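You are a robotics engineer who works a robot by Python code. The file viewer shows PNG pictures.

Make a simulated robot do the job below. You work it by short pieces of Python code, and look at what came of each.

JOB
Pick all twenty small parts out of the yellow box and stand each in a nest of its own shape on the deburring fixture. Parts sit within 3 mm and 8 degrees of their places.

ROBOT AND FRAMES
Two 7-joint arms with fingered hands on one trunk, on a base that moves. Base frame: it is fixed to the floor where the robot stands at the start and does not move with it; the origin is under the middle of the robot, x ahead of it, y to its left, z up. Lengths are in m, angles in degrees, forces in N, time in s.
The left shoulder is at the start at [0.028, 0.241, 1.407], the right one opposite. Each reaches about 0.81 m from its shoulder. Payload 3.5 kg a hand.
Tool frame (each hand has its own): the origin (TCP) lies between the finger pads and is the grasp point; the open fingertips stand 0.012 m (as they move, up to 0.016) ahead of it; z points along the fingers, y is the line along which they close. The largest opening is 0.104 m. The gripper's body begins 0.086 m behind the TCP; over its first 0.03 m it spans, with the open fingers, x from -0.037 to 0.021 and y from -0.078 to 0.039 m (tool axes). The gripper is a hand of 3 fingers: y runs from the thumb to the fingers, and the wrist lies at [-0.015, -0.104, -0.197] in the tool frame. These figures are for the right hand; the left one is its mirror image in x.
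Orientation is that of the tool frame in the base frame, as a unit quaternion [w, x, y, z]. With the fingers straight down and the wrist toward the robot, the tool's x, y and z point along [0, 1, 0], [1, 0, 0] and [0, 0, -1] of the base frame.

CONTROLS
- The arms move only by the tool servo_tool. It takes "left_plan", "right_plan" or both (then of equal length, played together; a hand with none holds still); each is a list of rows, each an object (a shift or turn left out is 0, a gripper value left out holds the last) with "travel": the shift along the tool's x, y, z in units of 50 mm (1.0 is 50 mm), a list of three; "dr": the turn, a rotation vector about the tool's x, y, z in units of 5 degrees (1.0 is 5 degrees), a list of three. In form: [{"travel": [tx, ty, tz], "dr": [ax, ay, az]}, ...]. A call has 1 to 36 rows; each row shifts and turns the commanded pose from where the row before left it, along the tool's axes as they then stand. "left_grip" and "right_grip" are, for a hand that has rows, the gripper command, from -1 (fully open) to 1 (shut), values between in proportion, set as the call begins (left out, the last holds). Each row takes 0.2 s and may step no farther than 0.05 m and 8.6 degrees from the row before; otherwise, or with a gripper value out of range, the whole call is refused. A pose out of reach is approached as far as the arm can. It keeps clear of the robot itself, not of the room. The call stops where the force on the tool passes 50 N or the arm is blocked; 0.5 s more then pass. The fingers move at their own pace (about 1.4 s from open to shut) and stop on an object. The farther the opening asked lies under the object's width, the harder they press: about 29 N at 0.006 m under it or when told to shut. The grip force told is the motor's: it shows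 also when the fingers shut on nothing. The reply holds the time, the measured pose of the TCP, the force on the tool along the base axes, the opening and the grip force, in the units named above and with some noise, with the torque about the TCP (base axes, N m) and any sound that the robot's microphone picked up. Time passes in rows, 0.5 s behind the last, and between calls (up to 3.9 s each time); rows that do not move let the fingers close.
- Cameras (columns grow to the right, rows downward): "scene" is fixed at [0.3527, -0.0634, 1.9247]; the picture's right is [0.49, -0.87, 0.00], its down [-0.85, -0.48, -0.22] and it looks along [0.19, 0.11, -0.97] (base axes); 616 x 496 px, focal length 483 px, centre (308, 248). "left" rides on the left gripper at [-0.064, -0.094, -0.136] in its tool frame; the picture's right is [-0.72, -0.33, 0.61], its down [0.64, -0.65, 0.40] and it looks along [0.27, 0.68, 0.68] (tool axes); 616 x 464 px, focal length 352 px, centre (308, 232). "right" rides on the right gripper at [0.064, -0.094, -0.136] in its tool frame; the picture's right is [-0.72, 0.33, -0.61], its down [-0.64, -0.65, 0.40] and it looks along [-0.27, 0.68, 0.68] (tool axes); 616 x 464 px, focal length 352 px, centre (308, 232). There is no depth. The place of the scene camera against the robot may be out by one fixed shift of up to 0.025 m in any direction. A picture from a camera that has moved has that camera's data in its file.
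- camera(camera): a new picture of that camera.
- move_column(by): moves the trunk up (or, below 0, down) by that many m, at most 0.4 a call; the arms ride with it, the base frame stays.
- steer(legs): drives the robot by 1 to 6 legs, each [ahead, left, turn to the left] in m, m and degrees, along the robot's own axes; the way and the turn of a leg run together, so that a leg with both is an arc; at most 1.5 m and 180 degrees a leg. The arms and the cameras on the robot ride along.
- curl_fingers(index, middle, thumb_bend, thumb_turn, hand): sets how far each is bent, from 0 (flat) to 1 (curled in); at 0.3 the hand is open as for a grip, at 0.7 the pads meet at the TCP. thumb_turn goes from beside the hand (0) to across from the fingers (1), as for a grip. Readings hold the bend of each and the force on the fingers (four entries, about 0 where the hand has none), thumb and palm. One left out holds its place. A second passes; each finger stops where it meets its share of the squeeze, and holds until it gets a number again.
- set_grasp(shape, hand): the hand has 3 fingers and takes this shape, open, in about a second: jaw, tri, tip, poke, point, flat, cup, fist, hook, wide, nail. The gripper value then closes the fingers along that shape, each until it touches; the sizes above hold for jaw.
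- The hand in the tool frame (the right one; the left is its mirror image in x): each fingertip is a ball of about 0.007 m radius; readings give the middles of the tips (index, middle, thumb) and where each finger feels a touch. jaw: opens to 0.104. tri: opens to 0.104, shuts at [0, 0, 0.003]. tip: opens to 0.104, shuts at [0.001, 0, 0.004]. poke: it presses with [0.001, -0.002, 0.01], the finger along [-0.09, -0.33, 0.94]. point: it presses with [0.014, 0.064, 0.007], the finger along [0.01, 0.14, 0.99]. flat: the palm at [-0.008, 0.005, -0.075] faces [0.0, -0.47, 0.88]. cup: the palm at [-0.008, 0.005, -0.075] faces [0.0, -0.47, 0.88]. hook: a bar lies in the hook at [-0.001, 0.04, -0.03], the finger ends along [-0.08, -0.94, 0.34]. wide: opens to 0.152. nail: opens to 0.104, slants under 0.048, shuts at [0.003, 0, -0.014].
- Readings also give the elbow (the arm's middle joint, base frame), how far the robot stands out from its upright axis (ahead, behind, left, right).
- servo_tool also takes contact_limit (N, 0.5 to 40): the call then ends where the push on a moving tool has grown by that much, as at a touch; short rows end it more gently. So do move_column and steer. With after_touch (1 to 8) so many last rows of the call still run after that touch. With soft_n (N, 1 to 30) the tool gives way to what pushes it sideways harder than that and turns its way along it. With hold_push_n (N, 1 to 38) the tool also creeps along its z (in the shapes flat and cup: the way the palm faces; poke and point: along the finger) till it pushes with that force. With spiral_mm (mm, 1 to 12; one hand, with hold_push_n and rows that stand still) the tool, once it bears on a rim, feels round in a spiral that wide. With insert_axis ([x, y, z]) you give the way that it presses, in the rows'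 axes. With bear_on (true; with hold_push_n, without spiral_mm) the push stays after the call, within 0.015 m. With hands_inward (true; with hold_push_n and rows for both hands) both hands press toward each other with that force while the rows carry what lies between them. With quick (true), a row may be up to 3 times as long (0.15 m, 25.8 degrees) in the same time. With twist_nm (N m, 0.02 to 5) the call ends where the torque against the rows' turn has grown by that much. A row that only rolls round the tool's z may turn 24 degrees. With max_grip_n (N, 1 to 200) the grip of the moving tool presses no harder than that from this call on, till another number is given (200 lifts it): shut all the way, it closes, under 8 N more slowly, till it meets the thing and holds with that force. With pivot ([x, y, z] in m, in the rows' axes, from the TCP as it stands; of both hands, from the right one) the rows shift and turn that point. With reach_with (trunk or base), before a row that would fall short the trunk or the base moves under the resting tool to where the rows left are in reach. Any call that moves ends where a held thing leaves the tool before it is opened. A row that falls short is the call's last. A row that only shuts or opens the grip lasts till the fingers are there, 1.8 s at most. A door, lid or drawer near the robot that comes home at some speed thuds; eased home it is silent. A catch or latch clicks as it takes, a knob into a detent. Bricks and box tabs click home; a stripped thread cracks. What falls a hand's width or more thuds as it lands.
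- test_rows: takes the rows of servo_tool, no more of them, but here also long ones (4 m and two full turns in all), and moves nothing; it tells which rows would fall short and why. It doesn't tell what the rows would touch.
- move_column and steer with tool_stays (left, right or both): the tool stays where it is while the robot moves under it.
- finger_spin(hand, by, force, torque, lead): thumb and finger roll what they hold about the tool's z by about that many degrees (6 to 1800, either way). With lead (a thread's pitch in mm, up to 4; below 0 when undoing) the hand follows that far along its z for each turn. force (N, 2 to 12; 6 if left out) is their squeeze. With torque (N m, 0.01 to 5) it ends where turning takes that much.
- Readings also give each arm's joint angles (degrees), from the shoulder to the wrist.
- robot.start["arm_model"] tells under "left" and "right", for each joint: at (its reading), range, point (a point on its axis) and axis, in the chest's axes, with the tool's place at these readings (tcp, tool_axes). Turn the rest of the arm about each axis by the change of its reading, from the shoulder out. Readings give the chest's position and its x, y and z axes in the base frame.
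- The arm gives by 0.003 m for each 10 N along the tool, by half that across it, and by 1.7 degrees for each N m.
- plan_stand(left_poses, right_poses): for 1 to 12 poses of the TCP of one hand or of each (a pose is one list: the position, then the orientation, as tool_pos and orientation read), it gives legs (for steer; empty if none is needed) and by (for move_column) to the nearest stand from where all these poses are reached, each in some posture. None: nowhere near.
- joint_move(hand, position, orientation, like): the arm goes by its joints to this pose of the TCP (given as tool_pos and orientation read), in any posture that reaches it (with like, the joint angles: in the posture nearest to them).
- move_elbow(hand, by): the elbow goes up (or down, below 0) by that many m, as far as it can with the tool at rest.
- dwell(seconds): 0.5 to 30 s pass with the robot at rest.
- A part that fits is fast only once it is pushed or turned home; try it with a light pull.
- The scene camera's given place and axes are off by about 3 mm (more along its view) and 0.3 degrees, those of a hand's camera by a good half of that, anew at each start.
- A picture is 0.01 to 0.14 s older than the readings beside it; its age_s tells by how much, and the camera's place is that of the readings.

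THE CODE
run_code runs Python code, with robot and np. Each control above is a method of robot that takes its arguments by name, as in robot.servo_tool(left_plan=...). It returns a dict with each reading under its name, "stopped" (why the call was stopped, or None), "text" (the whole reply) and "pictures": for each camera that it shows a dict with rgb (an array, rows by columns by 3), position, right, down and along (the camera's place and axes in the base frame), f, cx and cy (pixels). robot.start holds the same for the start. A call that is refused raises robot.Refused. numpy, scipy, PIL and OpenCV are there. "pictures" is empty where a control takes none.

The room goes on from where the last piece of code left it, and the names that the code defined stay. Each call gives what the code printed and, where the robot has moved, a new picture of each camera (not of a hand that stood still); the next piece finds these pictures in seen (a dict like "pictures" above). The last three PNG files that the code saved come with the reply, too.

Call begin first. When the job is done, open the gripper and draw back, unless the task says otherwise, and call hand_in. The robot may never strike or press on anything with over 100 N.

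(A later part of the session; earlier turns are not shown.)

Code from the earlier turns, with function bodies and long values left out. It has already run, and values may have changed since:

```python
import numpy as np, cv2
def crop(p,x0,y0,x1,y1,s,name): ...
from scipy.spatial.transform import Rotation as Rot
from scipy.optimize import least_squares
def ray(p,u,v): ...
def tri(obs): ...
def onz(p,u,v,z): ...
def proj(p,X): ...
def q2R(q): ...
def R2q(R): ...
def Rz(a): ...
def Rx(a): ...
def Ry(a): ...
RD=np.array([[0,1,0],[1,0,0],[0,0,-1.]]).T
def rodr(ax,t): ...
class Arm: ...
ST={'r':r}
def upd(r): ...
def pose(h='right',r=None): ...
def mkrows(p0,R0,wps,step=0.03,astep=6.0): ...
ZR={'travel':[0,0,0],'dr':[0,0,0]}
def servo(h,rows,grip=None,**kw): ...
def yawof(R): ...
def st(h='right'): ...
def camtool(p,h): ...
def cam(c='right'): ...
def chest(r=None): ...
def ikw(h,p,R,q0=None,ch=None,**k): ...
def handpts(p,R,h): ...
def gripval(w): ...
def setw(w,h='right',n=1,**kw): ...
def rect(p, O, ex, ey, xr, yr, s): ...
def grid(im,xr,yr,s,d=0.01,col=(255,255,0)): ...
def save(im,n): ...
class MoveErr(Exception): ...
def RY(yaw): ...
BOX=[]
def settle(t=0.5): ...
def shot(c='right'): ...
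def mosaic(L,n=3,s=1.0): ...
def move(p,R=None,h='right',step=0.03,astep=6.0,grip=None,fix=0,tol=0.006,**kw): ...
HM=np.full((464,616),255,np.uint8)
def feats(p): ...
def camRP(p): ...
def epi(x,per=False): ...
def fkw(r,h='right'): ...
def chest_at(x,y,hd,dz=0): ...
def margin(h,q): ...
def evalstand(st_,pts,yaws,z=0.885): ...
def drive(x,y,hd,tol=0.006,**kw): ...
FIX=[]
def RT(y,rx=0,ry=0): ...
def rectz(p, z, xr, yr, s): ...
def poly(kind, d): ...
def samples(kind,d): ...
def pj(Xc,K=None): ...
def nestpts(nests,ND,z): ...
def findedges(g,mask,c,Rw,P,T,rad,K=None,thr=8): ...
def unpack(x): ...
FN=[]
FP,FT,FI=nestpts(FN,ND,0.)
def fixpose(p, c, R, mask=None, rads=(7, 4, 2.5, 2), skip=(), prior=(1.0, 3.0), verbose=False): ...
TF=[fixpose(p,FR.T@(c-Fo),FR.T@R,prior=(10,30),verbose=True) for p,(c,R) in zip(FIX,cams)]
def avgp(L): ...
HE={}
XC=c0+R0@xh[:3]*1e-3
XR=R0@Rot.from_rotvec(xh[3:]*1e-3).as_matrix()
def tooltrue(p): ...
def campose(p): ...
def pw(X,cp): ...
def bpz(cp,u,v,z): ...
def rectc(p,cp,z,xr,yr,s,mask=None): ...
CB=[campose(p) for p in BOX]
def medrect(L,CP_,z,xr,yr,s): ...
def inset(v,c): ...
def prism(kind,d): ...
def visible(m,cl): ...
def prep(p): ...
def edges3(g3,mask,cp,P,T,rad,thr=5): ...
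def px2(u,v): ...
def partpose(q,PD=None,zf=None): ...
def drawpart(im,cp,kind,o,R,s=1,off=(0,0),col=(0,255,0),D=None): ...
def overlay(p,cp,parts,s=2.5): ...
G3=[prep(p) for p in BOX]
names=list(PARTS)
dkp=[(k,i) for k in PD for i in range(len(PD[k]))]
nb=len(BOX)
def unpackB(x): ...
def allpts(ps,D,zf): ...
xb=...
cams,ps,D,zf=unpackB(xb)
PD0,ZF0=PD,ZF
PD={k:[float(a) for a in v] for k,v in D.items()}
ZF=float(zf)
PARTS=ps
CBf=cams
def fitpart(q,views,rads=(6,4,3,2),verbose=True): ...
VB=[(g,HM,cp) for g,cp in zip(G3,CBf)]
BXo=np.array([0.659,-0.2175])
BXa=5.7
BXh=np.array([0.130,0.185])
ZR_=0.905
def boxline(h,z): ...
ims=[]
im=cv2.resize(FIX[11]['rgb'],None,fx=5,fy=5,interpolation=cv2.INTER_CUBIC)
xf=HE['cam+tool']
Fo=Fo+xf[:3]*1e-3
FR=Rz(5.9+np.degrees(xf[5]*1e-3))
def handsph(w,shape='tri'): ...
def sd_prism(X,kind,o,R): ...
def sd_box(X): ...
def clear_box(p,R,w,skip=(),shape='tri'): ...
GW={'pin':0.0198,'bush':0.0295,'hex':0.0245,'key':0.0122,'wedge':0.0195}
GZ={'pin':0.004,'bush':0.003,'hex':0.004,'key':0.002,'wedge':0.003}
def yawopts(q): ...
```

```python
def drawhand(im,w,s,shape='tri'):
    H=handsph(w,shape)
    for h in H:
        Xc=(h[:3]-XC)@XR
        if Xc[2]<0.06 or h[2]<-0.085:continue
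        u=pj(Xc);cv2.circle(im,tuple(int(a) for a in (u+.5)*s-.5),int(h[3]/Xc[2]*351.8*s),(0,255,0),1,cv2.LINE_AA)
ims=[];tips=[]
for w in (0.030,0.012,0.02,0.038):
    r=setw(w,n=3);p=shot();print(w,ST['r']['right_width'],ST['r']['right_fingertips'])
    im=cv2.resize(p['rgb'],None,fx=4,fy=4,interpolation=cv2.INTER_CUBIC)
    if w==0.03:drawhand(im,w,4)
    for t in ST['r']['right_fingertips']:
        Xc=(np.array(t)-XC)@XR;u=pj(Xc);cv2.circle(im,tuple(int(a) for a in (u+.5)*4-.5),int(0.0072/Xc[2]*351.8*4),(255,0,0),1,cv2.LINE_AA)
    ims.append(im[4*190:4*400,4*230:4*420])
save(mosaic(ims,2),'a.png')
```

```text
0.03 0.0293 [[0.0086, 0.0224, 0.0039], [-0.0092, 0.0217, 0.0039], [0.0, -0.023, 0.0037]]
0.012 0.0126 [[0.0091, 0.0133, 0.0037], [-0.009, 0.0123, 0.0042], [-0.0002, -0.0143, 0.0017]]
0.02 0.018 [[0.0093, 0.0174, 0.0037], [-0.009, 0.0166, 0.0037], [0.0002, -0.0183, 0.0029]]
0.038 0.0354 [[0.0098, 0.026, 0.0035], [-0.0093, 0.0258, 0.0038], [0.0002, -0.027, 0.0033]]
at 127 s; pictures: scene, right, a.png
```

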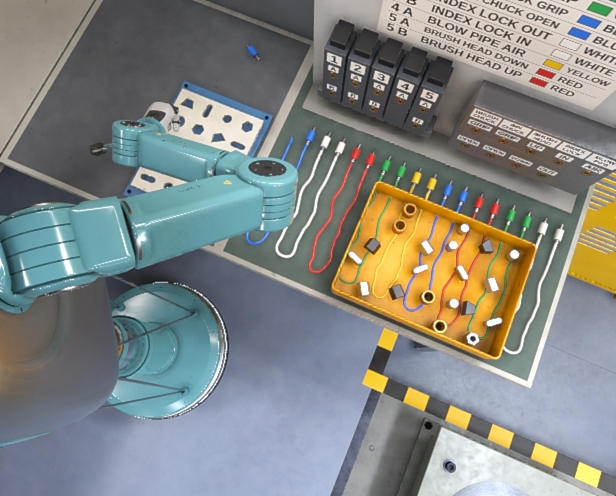

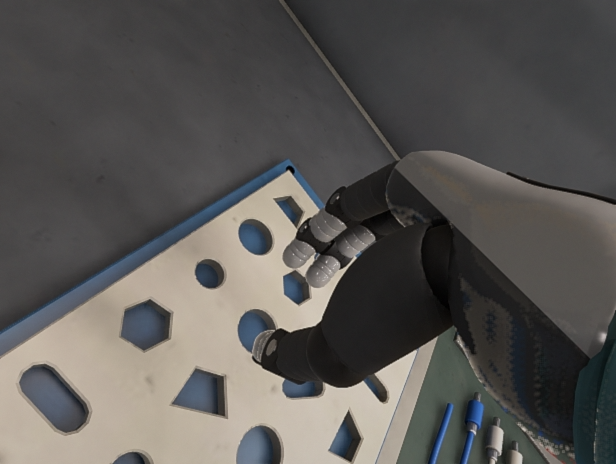

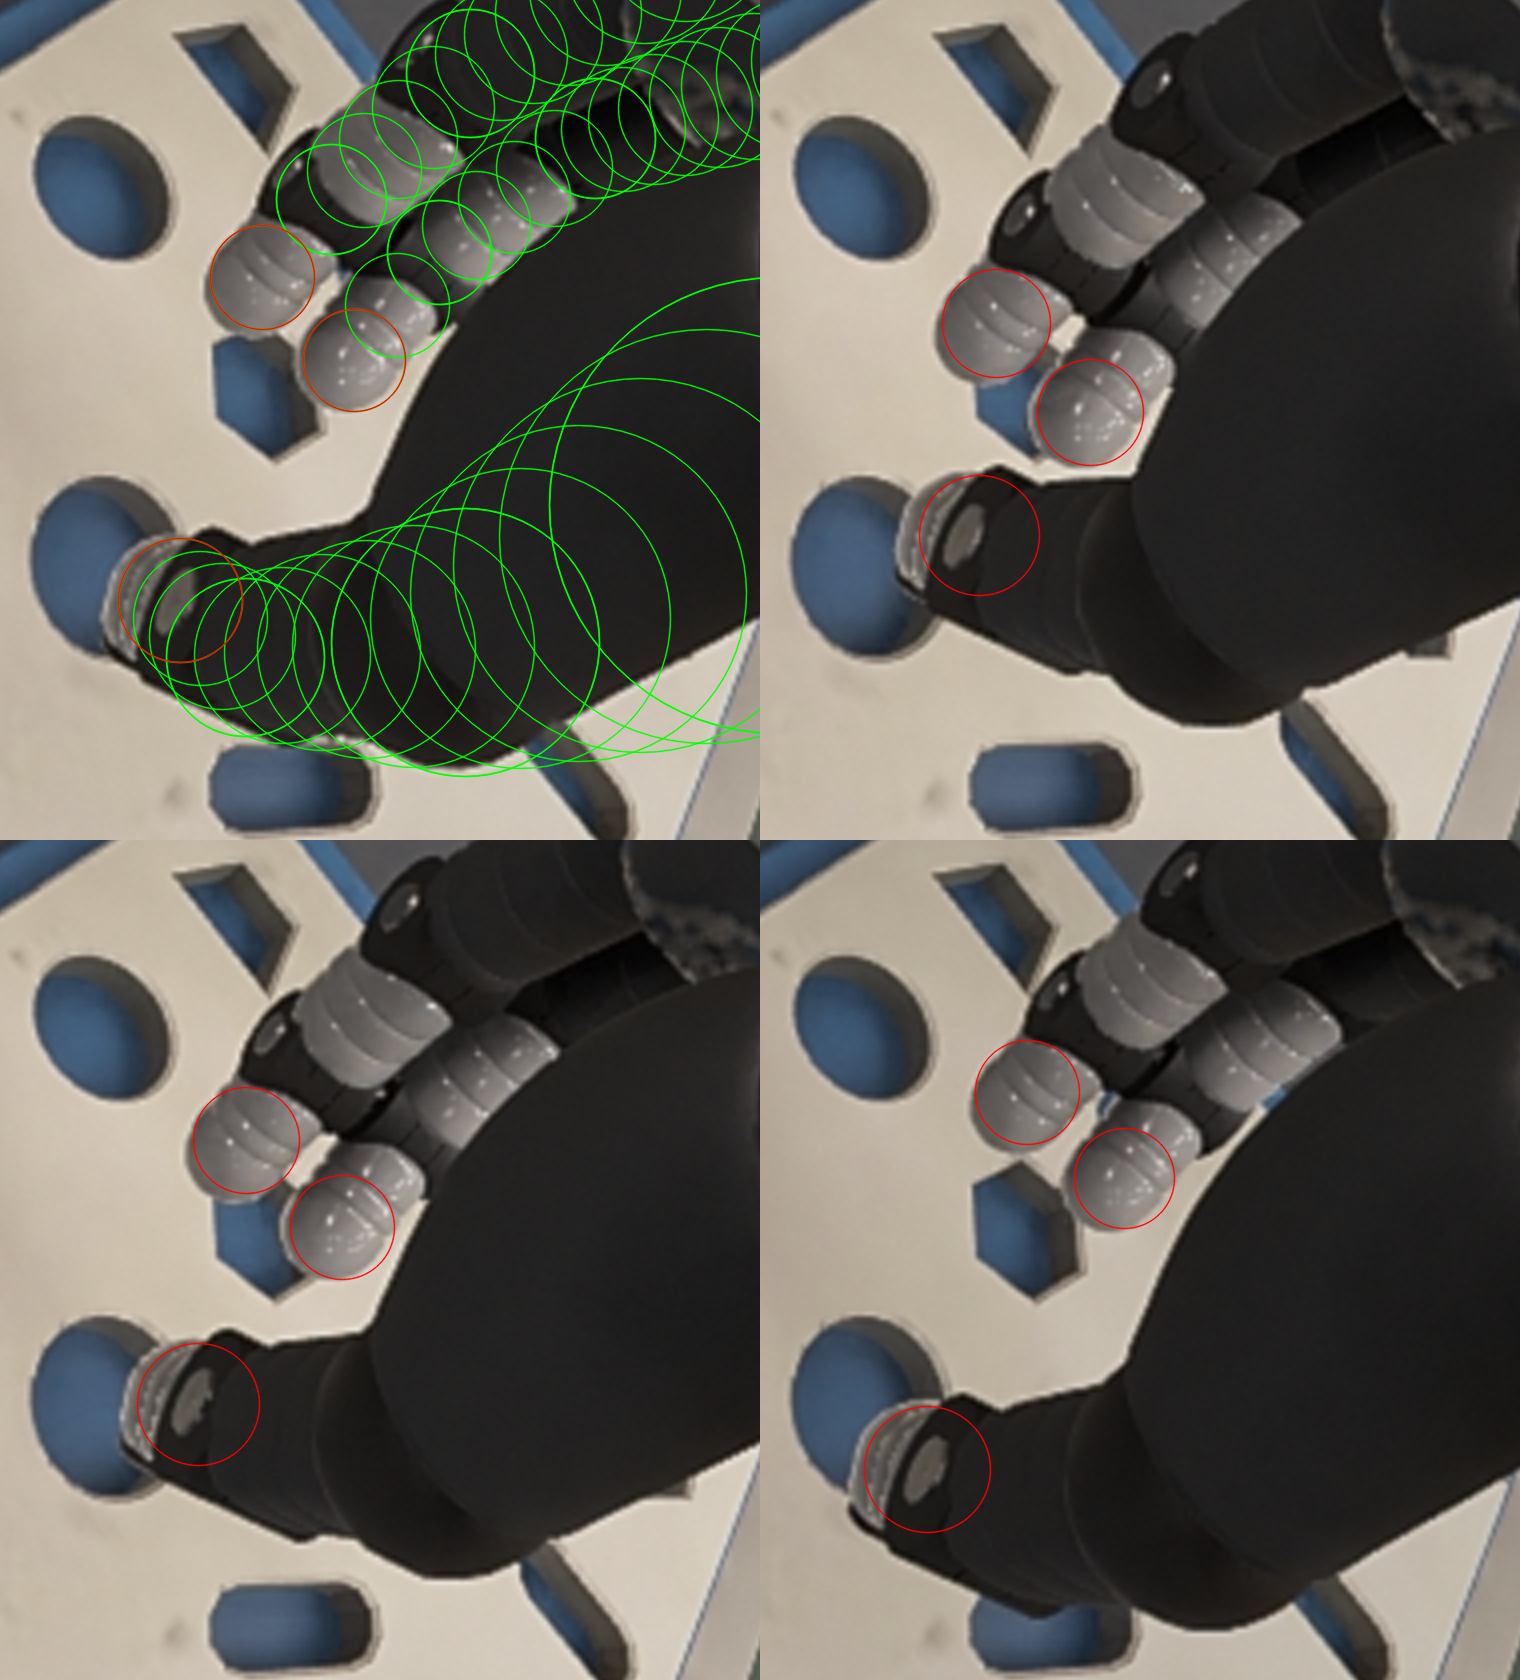

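```python
ZB=-0.0093  # nest floor in the fixture frame
def nestidx(i,j):return 4*i+j
def nestpose(k):
    n=FN[k];return Fo+FR@np.r_[n['xy'],ZB+PD[n['kind']][-1]/2000],FR@Rz(n['ang'])
def clear_fix(p,R,w,filled,shape='tri'):
    H=handsph(w,shape);X=H[:,:3]@R.T+p;best=(1,'')
    for k in filled:
        o,Rn=nestpose(k)
        if np.linalg.norm(o[:2]-p[:2])<0.2:best=min(best,((sd_prism(X,FN[k]['kind'],o,Rn)-H[:,3]).min(),str(FN[k]['id'])))
    return best
for k,n in enumerate(FN):
    o,Rn=nestpose(k);p=o+[0,0,PD[n['kind']][-1]/2000-GZ[n['kind']]]
    ys=[y for y in yawopts(dict(kind=n['kind'],ang=n['ang']+5.72)) if -50<y<220]
    if n['kind'] in('pin','bush'):ys=np.arange(-24,130,15)
    print(k,n['id'],n['kind'],' '.join('%d:%.0f%s'%(y,c[0]*1e3,'' if c[0]>0.003 else c[1]) for y in ys for c in [clear_fix(p,RY(y),GW[n['kind']]+0.006,[j for j in range(20) if j!=k])]))
```

```text
0 (0, 0) wedge 185:-2(1, 0) 5:3
1 (0, 1) key 95:3(0, 0)
2 (0, 2) pin -24:15 -9:10 6:7 21:8 36:13 51:14 66:12 81:8 96:5 111:5 126:6
3 (0, 3) hex 50:11 110:-5(0, 2) 170:7 -9:11
4 (1, 0) bush -24:3(0, 0) -9:0(0, 0) 6:-3(0, 0) 21:-3(0, 0) 36:-2(0, 0) 51:3(0, 0) 66:9 81:2(1, 1) 96:0(1, 1) 111:3 126:8
5 (1, 1) hex 20:-4(0, 1) 80:-0(1, 0) 140:6 200:-3(2, 1) -39:7
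6 (1, 2) wedge 215:-1(2, 2) 35:1(0, 2)
7 (1, 3) key 185:-3(2, 3) 5:1(0, 3)
8 (2, 0) pin -24:4 -9:3(1, 0) 6:-0(1, 0) 21:-1(1, 0) 36:0(1, 0) 51:7 66:11 81:6 96:5 111:6 126:11
9 (2, 1) bush -24:1(1, 1) -9:-2(1, 1) 6:-5(1, 1) 21:-5(1, 1) 36:-2(1, 1) 51:8 66:3 81:1(2, 0) 96:-3(2, 0) 111:-7(2, 0) 126:-0(2, 0)
10 (2, 2) key 50:3(1, 2)
11 (2, 3) wedge 95:-1(2, 2)
12 (3, 0) hex 20:-5(2, 0) 80:6 140:12 200:2(4, 0) -39:8
13 (3, 1) wedge 215:1(4, 1) 35:-2(2, 1)
14 (3, 2) bush -24:7 -9:2(2, 2) 6:-1(4, 2) 21:-1(2, 2) 36:-2(2, 2) 51:3 66:1(3, 1) 81:-2(3, 1) 96:-2(3, 1) 111:-7(3, 1) 126:-0(3, 1)
15 (3, 3) pin -24:6 -9:4 6:2(2, 3) 21:-0(2, 3) 36:-1(2, 3) 51:3 66:4 81:3(3, 2) 96:-0(3, 2) 111:-1(3, 2) 126:0(3, 2)
16 (4, 0) key 185:6 5:1(3, 0)
17 (4, 1) pin -24:7 -9:4 6:3 21:-0(3, 1) 36:-1(3, 1) 51:3 66:4 81:3 96:2(4, 0) 111:-1(4, 0) 126:0(4, 0)
18 (4, 2) hex 35:-2(3, 2) 95:-1(4, 1) 155:9 215:9 -24:1(3, 2)
19 (4, 3) bush -24:3 -9:1(3, 3) 6:-3(3, 3) 21:-7(3, 3) 36:-0(3, 3) 51:6 66:-0(4, 2) 81:-1(4, 2) 96:-4(4, 2) 111:-5(4, 2) 126:-2(4, 2)
at 127 s; pictures: none, as the robot has not moved
```

```python
SA=(0.15,-0.02,45);SB=(0.13,0.40,45)
SHAPE={'s':'tri'}
def handmask(r=None,margin=3):
    r=r or ST['r'];m=np.full((464,616),255,np.uint8);tips=np.array(r['right_fingertips'])
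    w=(tips[0,1]-tips[2,1])-0.0154;H=handsph(w,SHAPE['s']);H[:,1]+=(tips[0,1]+tips[2,1])/2+0.0003
    th=np.array([tips[2].tolist()+[0.0072],(tips[2]+[0.002,-0.001,0.002]).tolist()+[0.0075],(tips[2]+[0.003,-0.011,-0.02]).tolist()+[0.008],tips[0].tolist()+[0.0072],tips[1].tolist()+[0.0072]])
    for h in np.vstack([H,th]):
        Xc=(h[:3]-XC)@XR
        if Xc[2]<0.06 or h[2]<-0.085:continue
        u=pj(Xc);big=6 if (h[1]<-0.01 and h[2]<-0.045) else 0
        cv2.circle(m,(int(round(u[0])),int(round(u[1]))),int(round(h[3]/Xc[2]*351.8+margin+big)),0,-1)
    cv2.fillPoly(m,[np.array([(616,195),(560,180),(480,160),(430,143),(395,150),(380,168),(345,190),(345,255),(325,295),(330,385),(355,392),(400,362),(450,335),(480,390),(530,445),(550,464),(616,464)])],0)
    return m
def hull(cp,kind,o,R):
    d=PD[kind];v=poly(kind,d[:-1]);V=np.vstack([np.c_[v,np.full(len(v),s*d[-1]/2000)] for s in(1,-1)])@R.T+o
    if ((V-cp[0])@cp[1])[:,2].min()<0.03:return None
    return cv2.convexHull(np.round(pw(V,cp)).astype(np.int32))
def maskout(m,cp,kind,o,R,margin=3):
    h=hull(cp,kind,o,R)
    if h is not None:cv2.fillConvexPoly(m,h,0);cv2.polylines(m,[h],True,0,2*margin+1)
def view(p,items,cp,box=(170,220,390,420),s=4,mask=None):
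    x0,y0,x1,y1=box;a=p['rgb'].copy()
    if mask is not None:a[mask==0]=(a[mask==0]*0.75+[20,0,20]).astype(np.uint8)
    im=cv2.resize(np.ascontiguousarray(a[y0:y1,x0:x1]),None,fx=s,fy=s,interpolation=cv2.INTER_CUBIC)
    for kind,o,R in items:drawpart(im,cp,kind,o,R,s=s,off=(x0,y0))
    return im
def goto(stand):
    b=ST['r']['robot x, y, heading']
    if np.hypot(b[0]-stand[0],b[1]-stand[1])<0.01 and abs(b[2]-stand[2])<1.5:return
    p,R=pose()
    if p[2]<0.965:move([p[0],p[1],0.975],R)
    cp=np.array([b[0],b[1],0])+Rz(b[2]-45)@[0.5,-0.11,0.98]
    move(cp,RY(b[2]-5))
    drive(*stand,tol=0.012)
def relook(nm,extra=()):
    p=shot();cp=campose(p);m=handmask();q=PARTS[nm]
    for k,o in PARTS.items():
        if k!=nm and np.linalg.norm(np.r_[o['xy'],0.87]-cp[0])<np.linalg.norm(np.r_[q['xy'],0.87]-cp[0]):maskout(m,cp,o['kind'],*partpose(o),margin=2)
    v=(prep(p),m,cp);q2=fitpart(q,[v]+list(extra),rads=(5,3,2))
    return p,cp,m,q2,v
def gpos(q):return np.r_[q['xy'],ZF+PD[q['kind']][-1]/1000-GZ[q['kind']]]
goto(SA);st()
nm='P4';q=PARTS[nm];yaw=30
move(gpos(q)+[0,0,0.075],RY(yaw),grip=gripval(0.032));st()
move(gpos(q)+[0,0,0.03],RY(yaw),fix=1);st()
p,cp,m,q2,v=relook(nm)
save(view(p,[(o['kind'],*partpose(o)) for o in PARTS.values()],cp,box=(100,150,400,440),mask=m),'a.png')
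```

```text
right t 132.2 p [ 0.652  -0.1297  0.9798] yaw 39.9 z [-0.0008 -0.0018 -1.    ] F [0.4, -0.3, -0.8] w 0.0354 gf 0.1 q [-0.4, 100.0, -56.5, 127.2, -10.6, -33.0, 108.6] base [0.1545, -0.0233, 44.9]
right t 133.9 p [ 0.612  -0.2913  0.9541] yaw 30.2 z [-0.0025  0.0037 -1.    ] F [0.3, 0.5, 1.3] w 0.0311 gf 0.0 q [4.0, 105.8, -92.3, 119.3, -60.8, -42.0, 160.6] base [0.1545, -0.0236, 44.9]
right t 135.5 p [ 0.6128 -0.2921  0.91  ] yaw 29.6 z [-0.0027 -0.0007 -1.    ] F [0.5, -0.3, 0.4] w 0.0311 gf 0.0 q [4.0, 97.1, -92.4, 111.7, -59.0, -42.8, 159.3] base [0.1545, -0.0237, 44.9]
fitpart d [ 0.31 -0.39 -0.  ] n 52 med 0.39
at 136 s; pictures: scene, right, left, a.png
```

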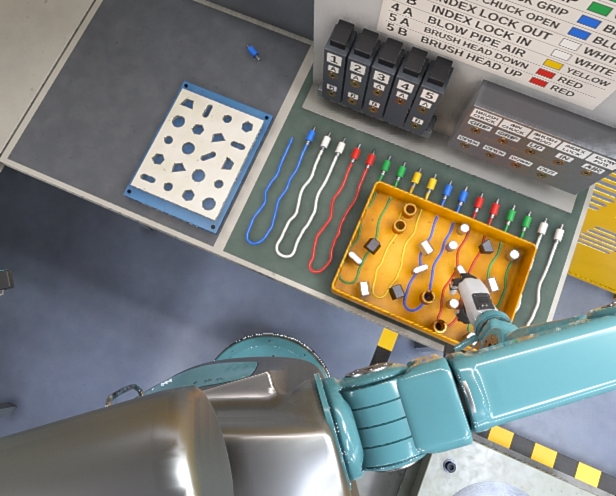

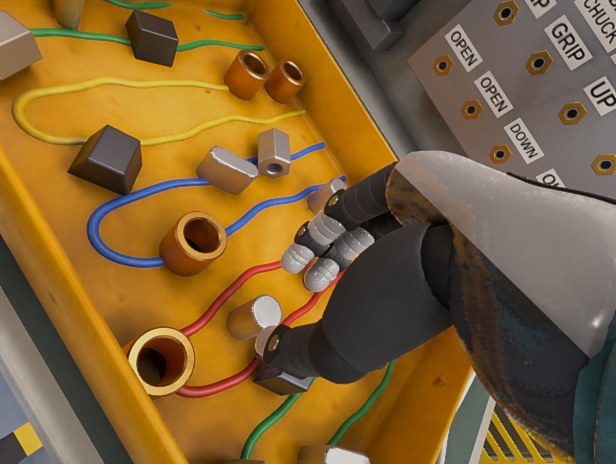

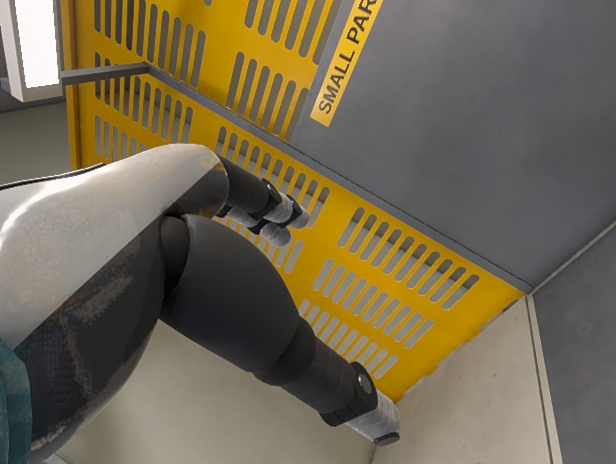

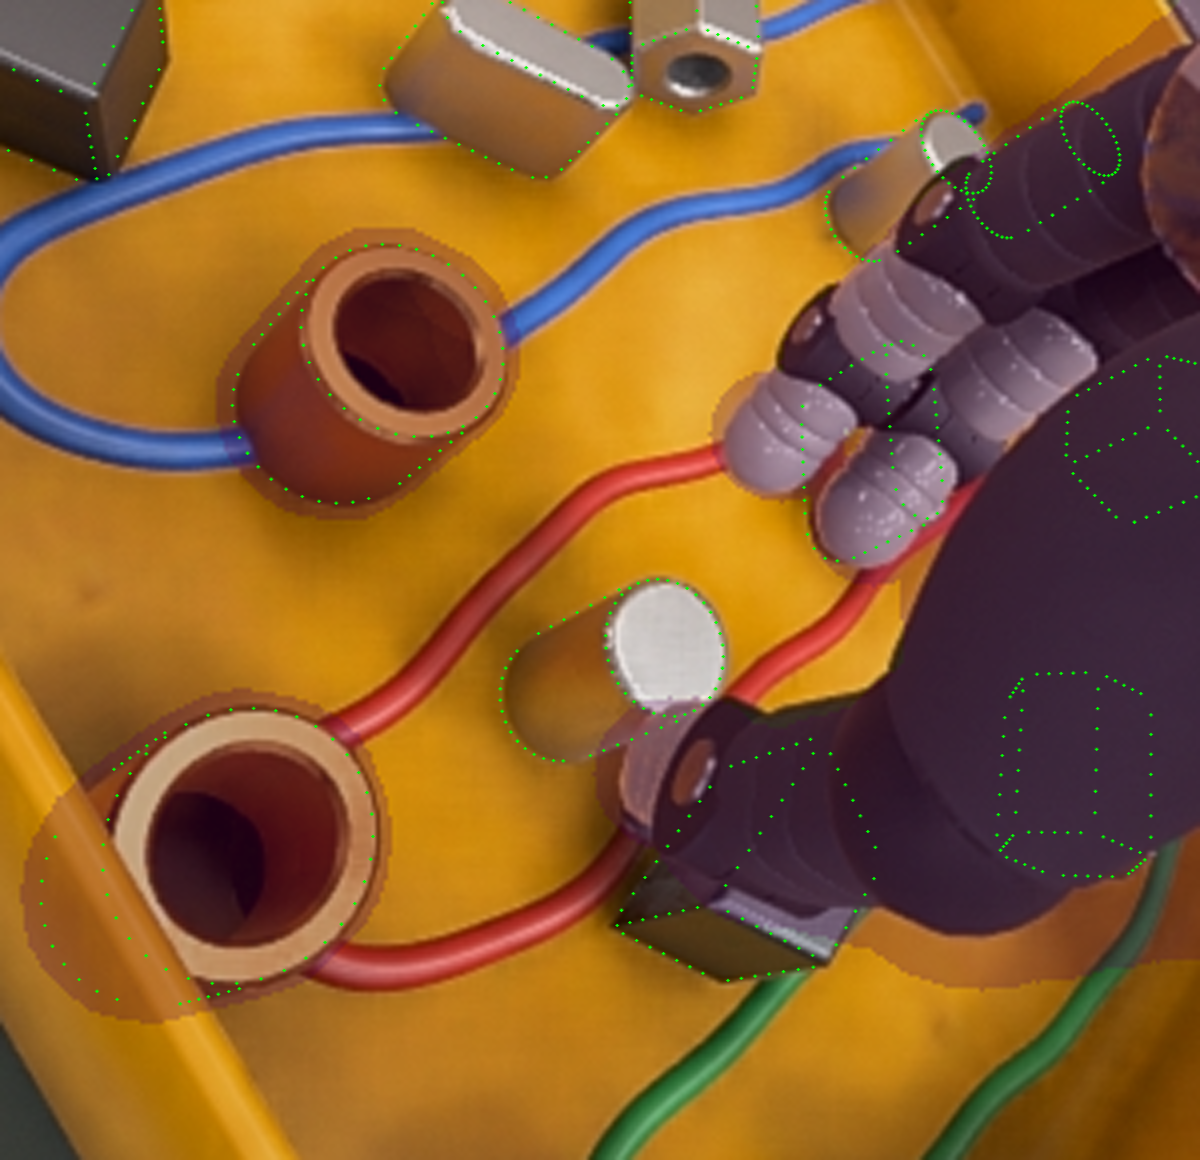

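```python
move(gpos(q)+[0,0,0.075],RY(yaw));print(ST['r']['right_elbow'])
r=upd(robot.move_elbow(hand='right',by=-0.2));st();print(r['right_elbow'])
def near(p,R,tol=0.0008,n=2,**kw):
    for k in range(n):
        p0,R0_=pose()
        if np.linalg.norm(p0-p)<tol and np.degrees(Rot.from_matrix(R0_.T@R).magnitude())<0.5:break
        g=0.75;servo('right',mkrows(p0,R0_,[(p0+g*(p-p0),R0_@Rot.from_rotvec(g*Rot.from_matrix(R0_.T@R).as_rotvec()).as_matrix())])+[ZR],**kw)
def rel(d,step=0.008,**kw):
    p0,R0_=pose();return servo('right',mkrows(p0,R0_,[(p0+np.array(d,float),R0_)],step)+([] if 'contact_limit' in kw else [ZR]),**kw)
PARTS[nm]=q=dict(q,xy=(q['xy']+q2['xy'])/2)
move(gpos(q)+[0,0,0.02],RY(yaw));near(gpos(q)+[0,0,0.02],RY(yaw));st()
r=rel([0,0,-0.02],contact_limit=4);st()
print((pose()[0]-gpos(q))*1e3)
p=shot();cp=campose(p)
a=view(p,[(q['kind'],*partpose(q))],cp,box=(200,220,380,380))
r=servo('right',[ZR]*6,1.0,max_grip_n=8);print(r['text'][r['text'].find('right_tool'):])
p=shot();cp=campose(p)
save(np.hstack([a,view(p,[(q['kind'],*partpose(q))],cp,box=(200,220,380,380))]),'a.png')
```

```text
[0.5553, -0.3848, 1.4296]
right t 139.7 p [ 0.6101 -0.2907  0.9559] yaw 30.1 z [-0.001  -0.0017 -1.    ] F [0.6, 0.0, 0.5] w 0.0311 gf 0.1 q [85.5, 127.6, -141.8, 119.0, -9.1, -12.7, 82.2] base [0.1546, -0.0236, 44.9]
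[0.4, -0.4685, 1.3747]
right t 143.5 p [ 0.6121 -0.2912  0.9001] yaw 30.2 z [ 0.0065  0.0032 -1.    ] F [-0.1, 0.2, -0.4] w 0.0311 gf 0.0 q [31.6, 95.3, -118.2, 109.3, -59.7, -41.1, 157.3] base [0.1545, -0.0236, 44.9]
right t 144.6 p [ 0.6119 -0.2907  0.8805] yaw 30.1 z [ 0.0047  0.0042 -1.    ] F [0.9, -0.1, 0.2] w 0.0311 gf 0.2 q [30.7, 90.9, -119.0, 105.2, -59.8, -43.1, 159.4] base [0.1545, -0.0236, 44.9]
[0.2891 0.8031 0.41  ]
right_tool_pos: [0.6119, -0.291, 0.8807]
right_orientation: [0.002, 0.499, 0.866, 0.003]
right_wrist_force: [0.4, 0.2, 0.1]
right_mean force: [0.11, 0.12, 0.08]
right_ft_torque: [-0.03, 0.01, -0.02]
right_width: 0.0112
right_finger_force: 6.5
right_shape: tri
right_bend: [0.66, 0.66, 0.64, 1.0]
right_finger forces: [3.9, 2.8, 0.0, 0.0, 6.4, 0.0]
right_fingertips: [[0.009, 0.0118, 0.0052], [-0.0092, 0.0115, 0.0037], [-0.0002, -0.0157, 0.0035]]
right_touch: [[0.0062, 0.0069, 0.0042], [-0.0065, 0.0086, 0.0038], [0.0005, -0.0099, 0.0032]]
right_joint angles: [30.7, 90.9, -119.0, 105.3, -59.7, -43.0, 159.3]
right_elbow: [0.5552, -0.3882, 1.3538]
right joints allow a turn about the tool's z of: [90.0, -20.0]
trunk travel left (down, up): [-0.47, 0.284]
robot x, y, heading: [0.1545, -0.0236, 44.9]
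stands out: [0.571, 0.24, 0.544, 0.602]
chest position: [0.1626, -0.0149, 1.3782]
chest axes: [[0.7072, 0.7063, -0.0309], [-0.7066, 0.7076, 0.0], [0.0219, 0.0218, 0.9995]]
at 148 s; pictures: scene, right, a.png
```

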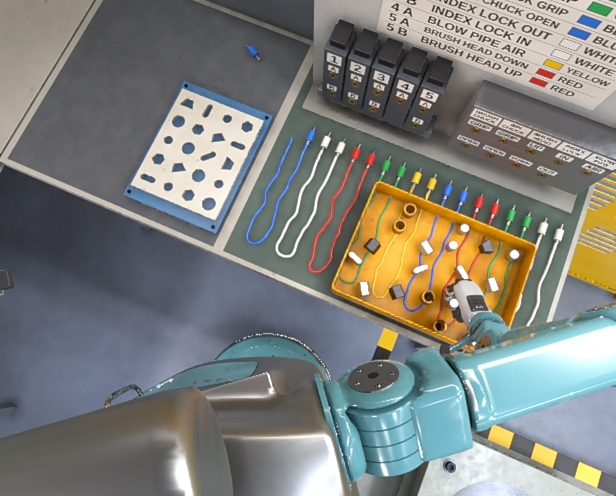

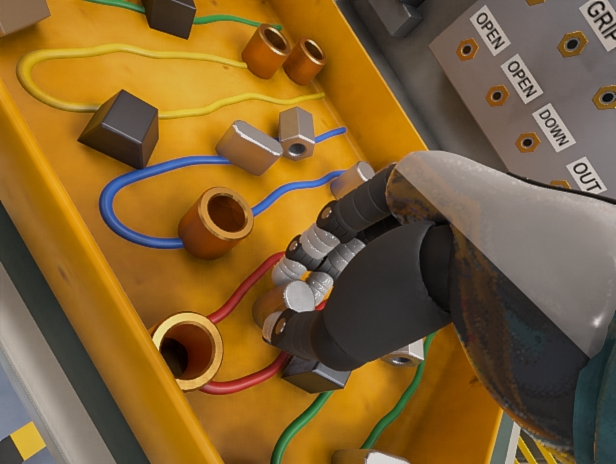

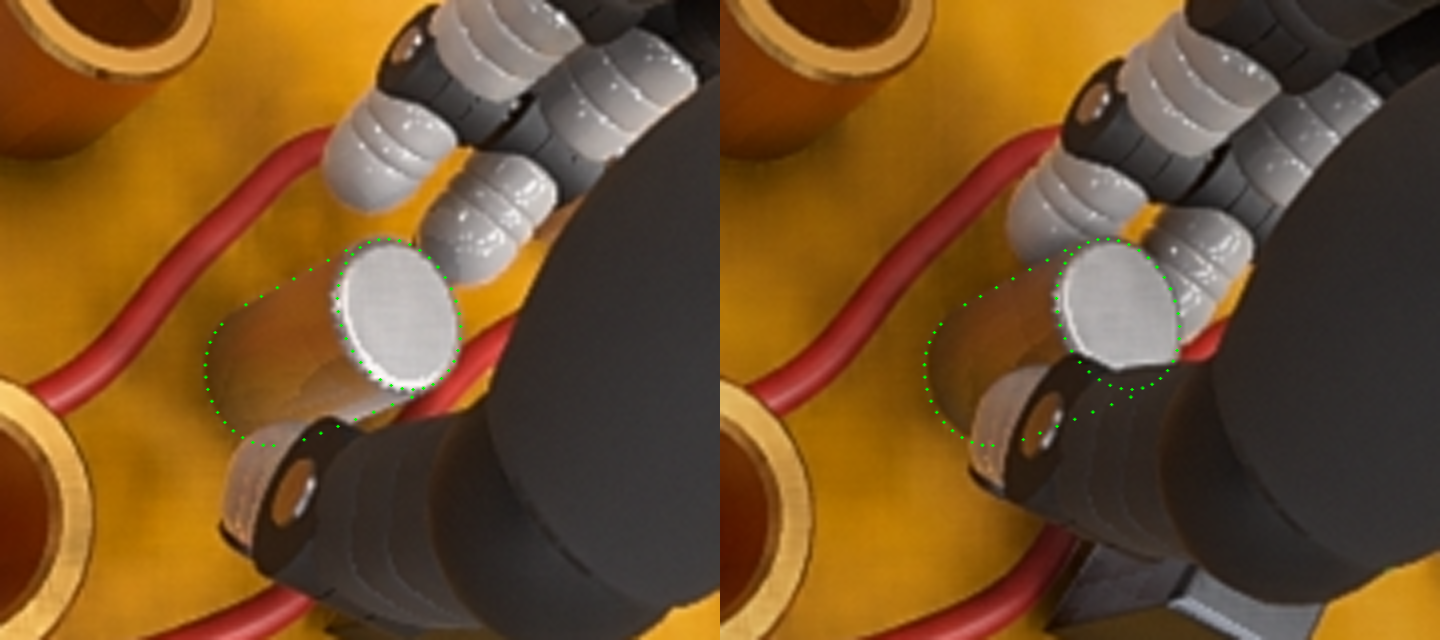

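```python
def fithand(p,kind,o0,Rp0,sig=(1.2,1.2,0.7,3,3,3),rads=(5,3,2,1.5),mask=None,verbose=True,start=None):
    """pose of the held part in the tool frame"""
    m=prism(kind,PD[kind]);g=prep(p);mask=handmask(p['r'],2) if mask is None else mask;cp=(XC,XR);x=np.zeros(6);sig=np.array(sig,float)
    if kind in('pin','bush'):sig[5]=0.3
    up=lambda x:(o0+x[:3]*1e-3,Rot.from_rotvec(np.radians(x[3:])).as_matrix()@Rp0)
    if start is not None:x=np.r_[(start[0]-o0)*1e3,np.degrees(Rot.from_matrix(start[1]@Rp0.T).as_rotvec())]
    for rad in rads:
        o,R=up(x);vi=np.where(visible(m,R.T@(XC-o))[0])[0]
        ii,qq,nr=edges3(g,mask,cp,m[0][vi]@R.T+o,m[1][vi]@R.T,rad,thr=4);ii=vi[ii]
        def f(x):
            o,R=up(x);return np.r_[((pw(m[0][ii]@R.T+o,cp)-qq)*nr).sum(1),x/sig*0.9]
        rho=lambda z:np.array([np.where(np.arange(len(z))<len(z)-6,a,b) for a,b in zip((np.log1p(z),1/(1+z),-1/(1+z)**2),(z,1+0*z,0*z))])
        x=least_squares(f,x,loss=rho,f_scale=0.7).x
    e=f(x)[:-6];o,R=up(x)
    if verbose:print('inhand d',np.round(x,1),'o',np.round(o*1e3,1),'n',len(e),'med %.2f'%np.median(np.abs(e)))
    return o,R
def fingermask(p,margin=2):
    # the fingers lie behind the held part, the thumb in front: mask the thumb, keep the part's top outline
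    r=p['r'];m=handmask(r,margin);return m
t,Rt=tooltrue(p);o,R=partpose(q);HELD=dict(nm=nm,kind=q['kind'],o0=Rt.T@(o-t),R0=Rt.T@R)
def thumbmask(r,margin=2):
    tips=np.array(r['right_fingertips']);m=np.full((464,616),255,np.uint8)
    w=(tips[0,1]-tips[2,1])-0.0154;H=handsph(w,SHAPE['s']);H[:,1]+=(tips[0,1]+tips[2,1])/2+0.0003;H=H[(H[:,1]<-0.008)&(H[:,0]>-0.005)]
    th=np.array([tips[2].tolist()+[0.0072],(tips[2]+[0.002,-0.001,0.002]).tolist()+[0.0075],(tips[2]+[0.003,-0.011,-0.02]).tolist()+[0.008],(tips[2]+[0.002,-0.012,-0.035]).tolist()+[0.008]])
    for h in np.vstack([H,th]):
        Xc=(h[:3]-XC)@XR
        if Xc[2]<0.06 or h[2]<-0.085:continue
        u=pj(Xc);big=4 if h[2]<-0.06 else 0
        cv2.circle(m,(int(round(u[0])),int(round(u[1]))),int(round(h[3]/Xc[2]*351.8+margin+big)),0,-1)
    cv2.fillPoly(m,[np.array([(400,225),(365,245),(340,270),(326,300),(322,330),(400,362),(450,335)])],0)
    return m
ims=[]
mk=thumbmask(p['r']);a=fithand(p,'pin',HELD['o0'],HELD['R0'],mask=mk);ims.append(view(p,[('pin',*a)],(XC,XR),box=(220,240,350,370),mask=mk))
r=rel([0,0,0.03]);r=rel([0,0,0.05],step=0.02);st()
p=shot();mk=thumbmask(p['r']);a=fithand(p,'pin',HELD['o0'],HELD['R0'],mask=mk);ims.append(view(p,[('pin',*a)],(XC,XR),box=(220,240,350,370),mask=mk))
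HELD['o'],HELD['R']=a
goto(SB);st()
k=nestidx(2,0);on,Rn=nestpose(k);yaw=66
move(on+[0,0,0.05]-RY(yaw)@HELD['o'],RY(yaw));st()
p=shot();mk=thumbmask(p['r']);a=fithand(p,'pin',HELD['o0'],HELD['R0'],mask=mk);ims.append(view(p,[('pin',*a)],(XC,XR),box=(220,240,350,370),mask=mk))
c,R=campose(p);m=handmask();maskout(m,(XC,XR),'pin',*a);cf=fixpose(p,FR.T@(c-Fo),FR.T@R,mask=m,verbose=True)
save(np.hstack(ims),'a.png')
```

```text
inhand d [-0.4  0.5  0.1 -1.1  1.7  0. ] o [ 0.  -0.4 12.5] n 41 med 0.34
right t 150.2 p [ 0.6121 -0.2912  0.9595] yaw 30.1 z [ 0.0065  0.0032 -1.    ] F [0.0, -0.3, -1.1] w 0.0099 gf 8.5 q [31.1, 107.9, -112.8, 119.9, -59.3, -35.0, 153.1] base [0.1545, -0.0236, 44.9]
inhand d [ 0.2  0.5 -0.1 -2.2  0.3  0. ] o [ 0.6 -0.4 12.2] n 39 med 0.16
right t 156.0 p [0.6304 0.2894 0.9791] yaw 39.7 z [-0.0045 -0.0001 -1.    ] F [-0.5, -0.7, -1.0] w 0.0109 gf 8.1 q [22.1, 98.3, -76.6, 126.0, -5.4, -31.2, 100.9] base [0.1334, 0.4038, 44.9]
right t 158.5 p [0.6344 0.4586 0.9391] yaw 65.9 z [ 0.005  -0.0052 -1.    ] F [-1.2, -0.3, -0.4] w 0.0104 gf 8.0 q [35.5, 69.6, -71.6, 108.3, 33.8, -31.4, 40.0] base [0.1292, 0.4031, 44.6]
inhand d [0.3 0.6 0.  1.3 0.7 0. ] o [ 0.8 -0.3 12.4] n 39 med 0.15
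fixpose n 213 med 0.14 [-0.11 -0.67 -0.32 -0.07  0.17 -0.06]
at 159 s; pictures: scene, right, left, a.png
```

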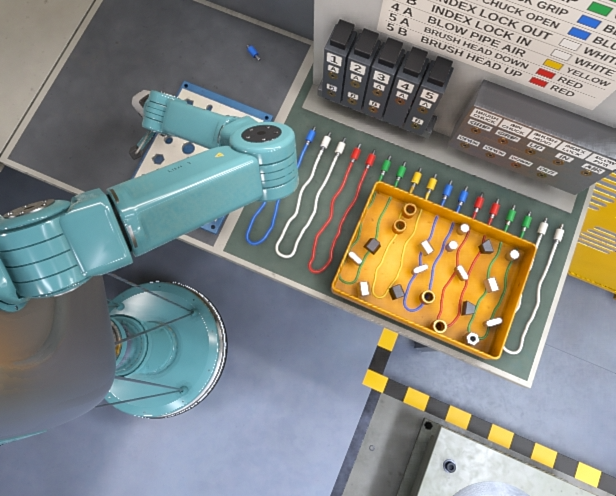

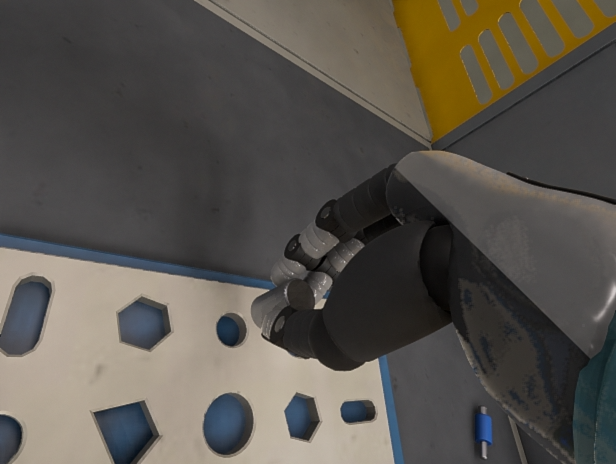

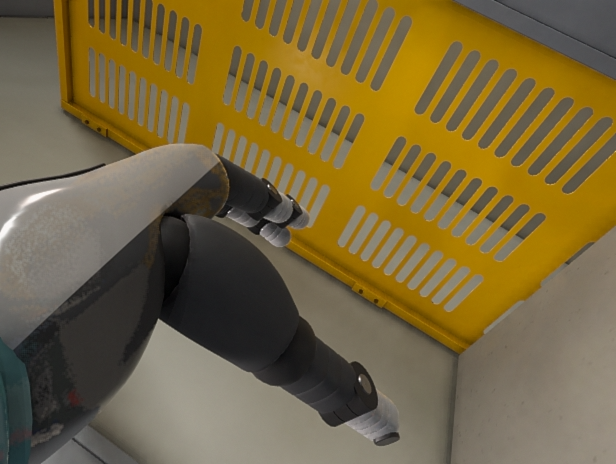

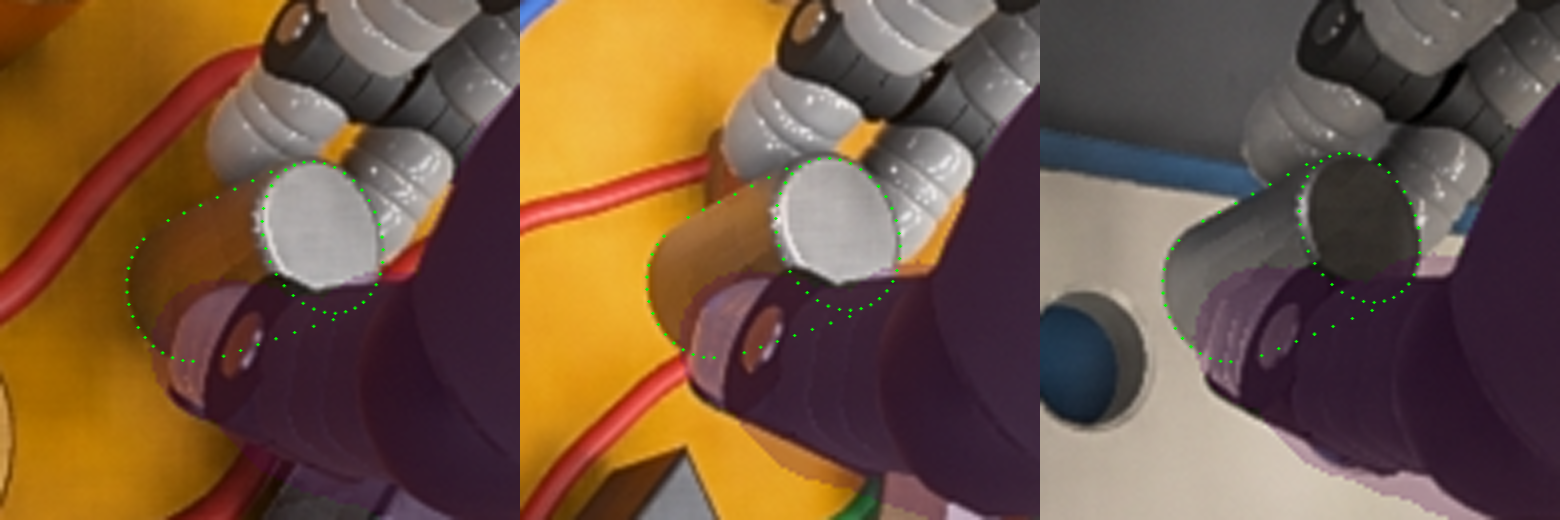

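```python
FILLED={}
SYM={'pin':None,'bush':None,'hex':60,'key':180,'wedge':360}
def fixmask(p,cf,held=True):
    m=handmask(p['r'])
    if held:maskout(m,(XC,XR),HELD['kind'],HELD['o'],HELD['R'],margin=2)
    for k in FILLED:
        n=FN[k];maskout(m,cf,n['kind'],np.r_[n['xy'],ZB+PD[n['kind']][-1]/2000],Rz(n['ang']),margin=4)
    return m
def camfix(p,held=True,verbose=False):
    c,R=campose(p);cf=(FR.T@(c-Fo),FR.T@R)
    return fixpose(p,*cf,mask=fixmask(p,cf,held),rads=(4,2.5,2),prior=(0.6,1.5),verbose=verbose)
def measure(k,verbose=True):
    p=shot();kind=HELD['kind']
    HELD['o'],HELD['R']=fithand(p,kind,HELD['o0'],HELD['R0'],mask=thumbmask(p['r']),start=(HELD['o'],HELD['R']),rads=(3,2,1.5),verbose=False)
    cf=camfix(p,verbose=False);Rt=cf[1]@XR.T;t=cf[0]-Rt@XC
    o=t+Rt@HELD['o'];R=Rt@HELD['R'];n=FN[k];up=R[:,2]*np.sign(R[2,2])
    foot=o-up*PD[kind][-1]/2000
    dy=0. if SYM[kind] is None else (np.degrees(np.arctan2(R[1,0],R[0,0]))-n['ang']+SYM[kind]/2)%SYM[kind]-SYM[kind]/2
    e=foot-np.r_[n['xy'],0];c,_=campose(p)
    if verbose:print('foot mm',np.round(e*1e3,2),'yaw %.1f'%dy,'tilt',np.round(np.degrees(up[:2]),1),'| cam corr',np.round((Fo+FR@cf[0]-c)*1e3,1),'o',np.round(HELD['o']*1e3,1),'F',np.round(ST['r'].get('right_mean force',ST['r']['right_wrist_force']),1))
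    return dict(p=p,cf=cf,e=e,dy=dy,up=up,foot=foot,t=t,Rt=Rt,o=o,R=R)
def correct(M_,z,gain=1.0,tilt=0.0):
    dR=Rz(-M_['dy']*gain) if abs(M_['dy'])>0.4 else np.eye(3)
    if tilt:dR=dR@Rot.from_rotvec(tilt*np.cross(M_['up'],[0,0,1])).as_matrix()
    d=(np.array([0,0,z])-M_['e'])*[gain,gain,1]+(dR-np.eye(3))@(M_['t']-M_['foot'])
    p0,R0_=pose();return servo('right',mkrows(p0,R0_,[(p0+FR@d,FR@dR@FR.T@R0_)],0.012,4)+[ZR])
def mview(M_,k,box=(200,230,360,380),s=4):
    im=view(M_['p'],[(HELD['kind'],HELD['o'],HELD['R'])],(XC,XR),box=box,s=s)
    for u in pw(FP[FI==k],M_['cf']):
        u=(u-box[:2]+0.5)*s-0.5;cv2.circle(im,(int(u[0]),int(u[1])),1,(255,0,0),-1)
    return im
HELD['o'],HELD['R']=a
M_=measure(k);correct(M_,0.012)
M_=measure(k);correct(M_,0.004)
for i in range(3):
    M_=measure(k)
    if np.linalg.norm(M_['e'][:2])<0.0003:break
    correct(M_,0.004)
M_=measure(k)
save(mview(M_,k),'a.png')
```

```text
foot mm [-0.71  0.44 40.68] yaw 0.0 tilt [1.2 1.4] | cam corr [ 0.  -0.6 -0.3] o [ 0.8 -0.3 12.4] F [-0.2  0.1 -0.8]
foot mm [ 0.45 -0.32 12.13] yaw 0.0 tilt [1.4 1. ] | cam corr [ 0.4 -0.3  0.1] o [ 0.5 -0.6 12.2] F [-0.2 -0.  -0.5]
foot mm [0.12 0.02 3.85] yaw 0.0 tilt [1.4 1.1] | cam corr [-0.3 -0.6 -0.3] o [ 0.5 -0.6 12.2] F [ 0.1 -0.2 -0.5]
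foot mm [0.22 0.02 3.89] yaw 0.0 tilt [1.4 1.1] | cam corr [-0.3 -0.5 -0.4] o [ 0.5 -0.6 12.2] F [ 0.1 -0.1 -0.7]
at 163 s; pictures: scene, right, a.png
```

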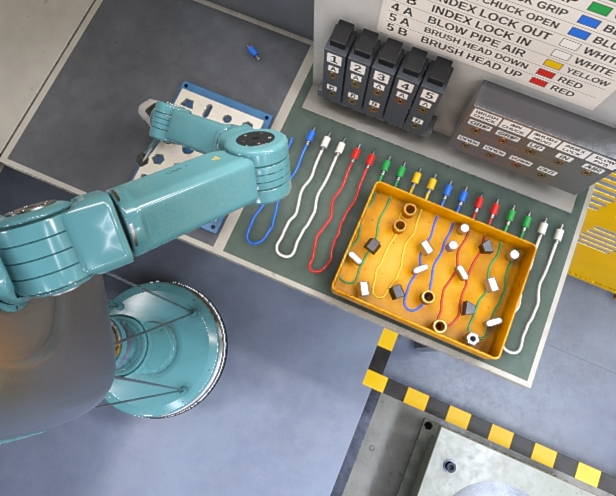

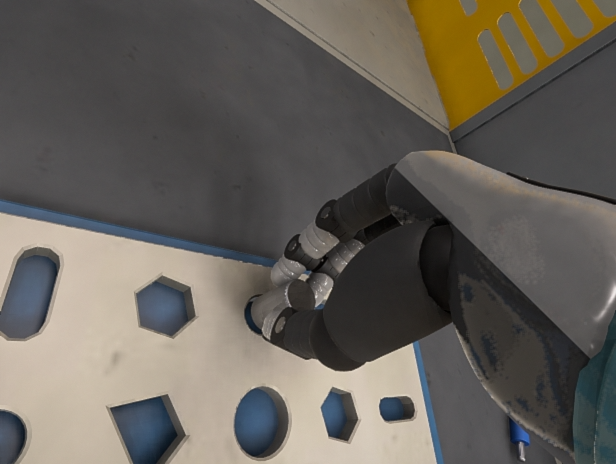

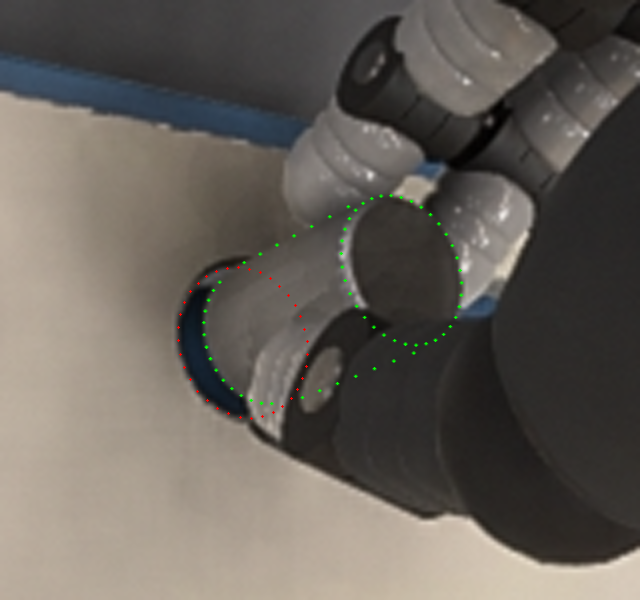

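```python
ims=[]
for dz in (0.006,0.005,0.004):
    r=rel([0,0,-dz],step=0.002,contact_limit=3);print(r['right_wrist_force'],r['right_finger forces'])
    M_=measure(k);ims.append(mview(M_,k,s=3))
    if r['stopped']:break
save(np.hstack(ims),'a.png')
```

```text
[0.6, -0.9, -0.9] [5.1, 3.4, 0.1, 0.0, 8.0, 0.0]
foot mm [-0.67 -0.94 -1.46] yaw 0.0 tilt [2.5 1.8] | cam corr [ 0.9  0.2 -0.3] o [ 0.8 -1.1 12. ] F [-0.2 -0.2 -0.9]
[-0.7, 0.3, -0.2] [5.0, 3.3, 0.0, 0.0, 8.1, 0.0]
foot mm [-1.25 -0.81 -6.67] yaw 0.0 tilt [5. 3.] | cam corr [ 1.  -0.2  0.3] o [ 0.7 -0.7 12.4] F [ 0.3 -0.2 -0.5]
[-0.9, -1.0, 1.4] [5.1, 3.4, 0.0, 0.0, 8.7, 0.0]
foot mm [ -1.37  -0.36 -10.27] yaw 0.0 tilt [5.4 1.2] | cam corr [-0.   0.4 -0.1] o [ 0.5 -0.6 12.3] F [-0.9 -0.4  1.7]
at 167 s; pictures: scene, right, a.png
```

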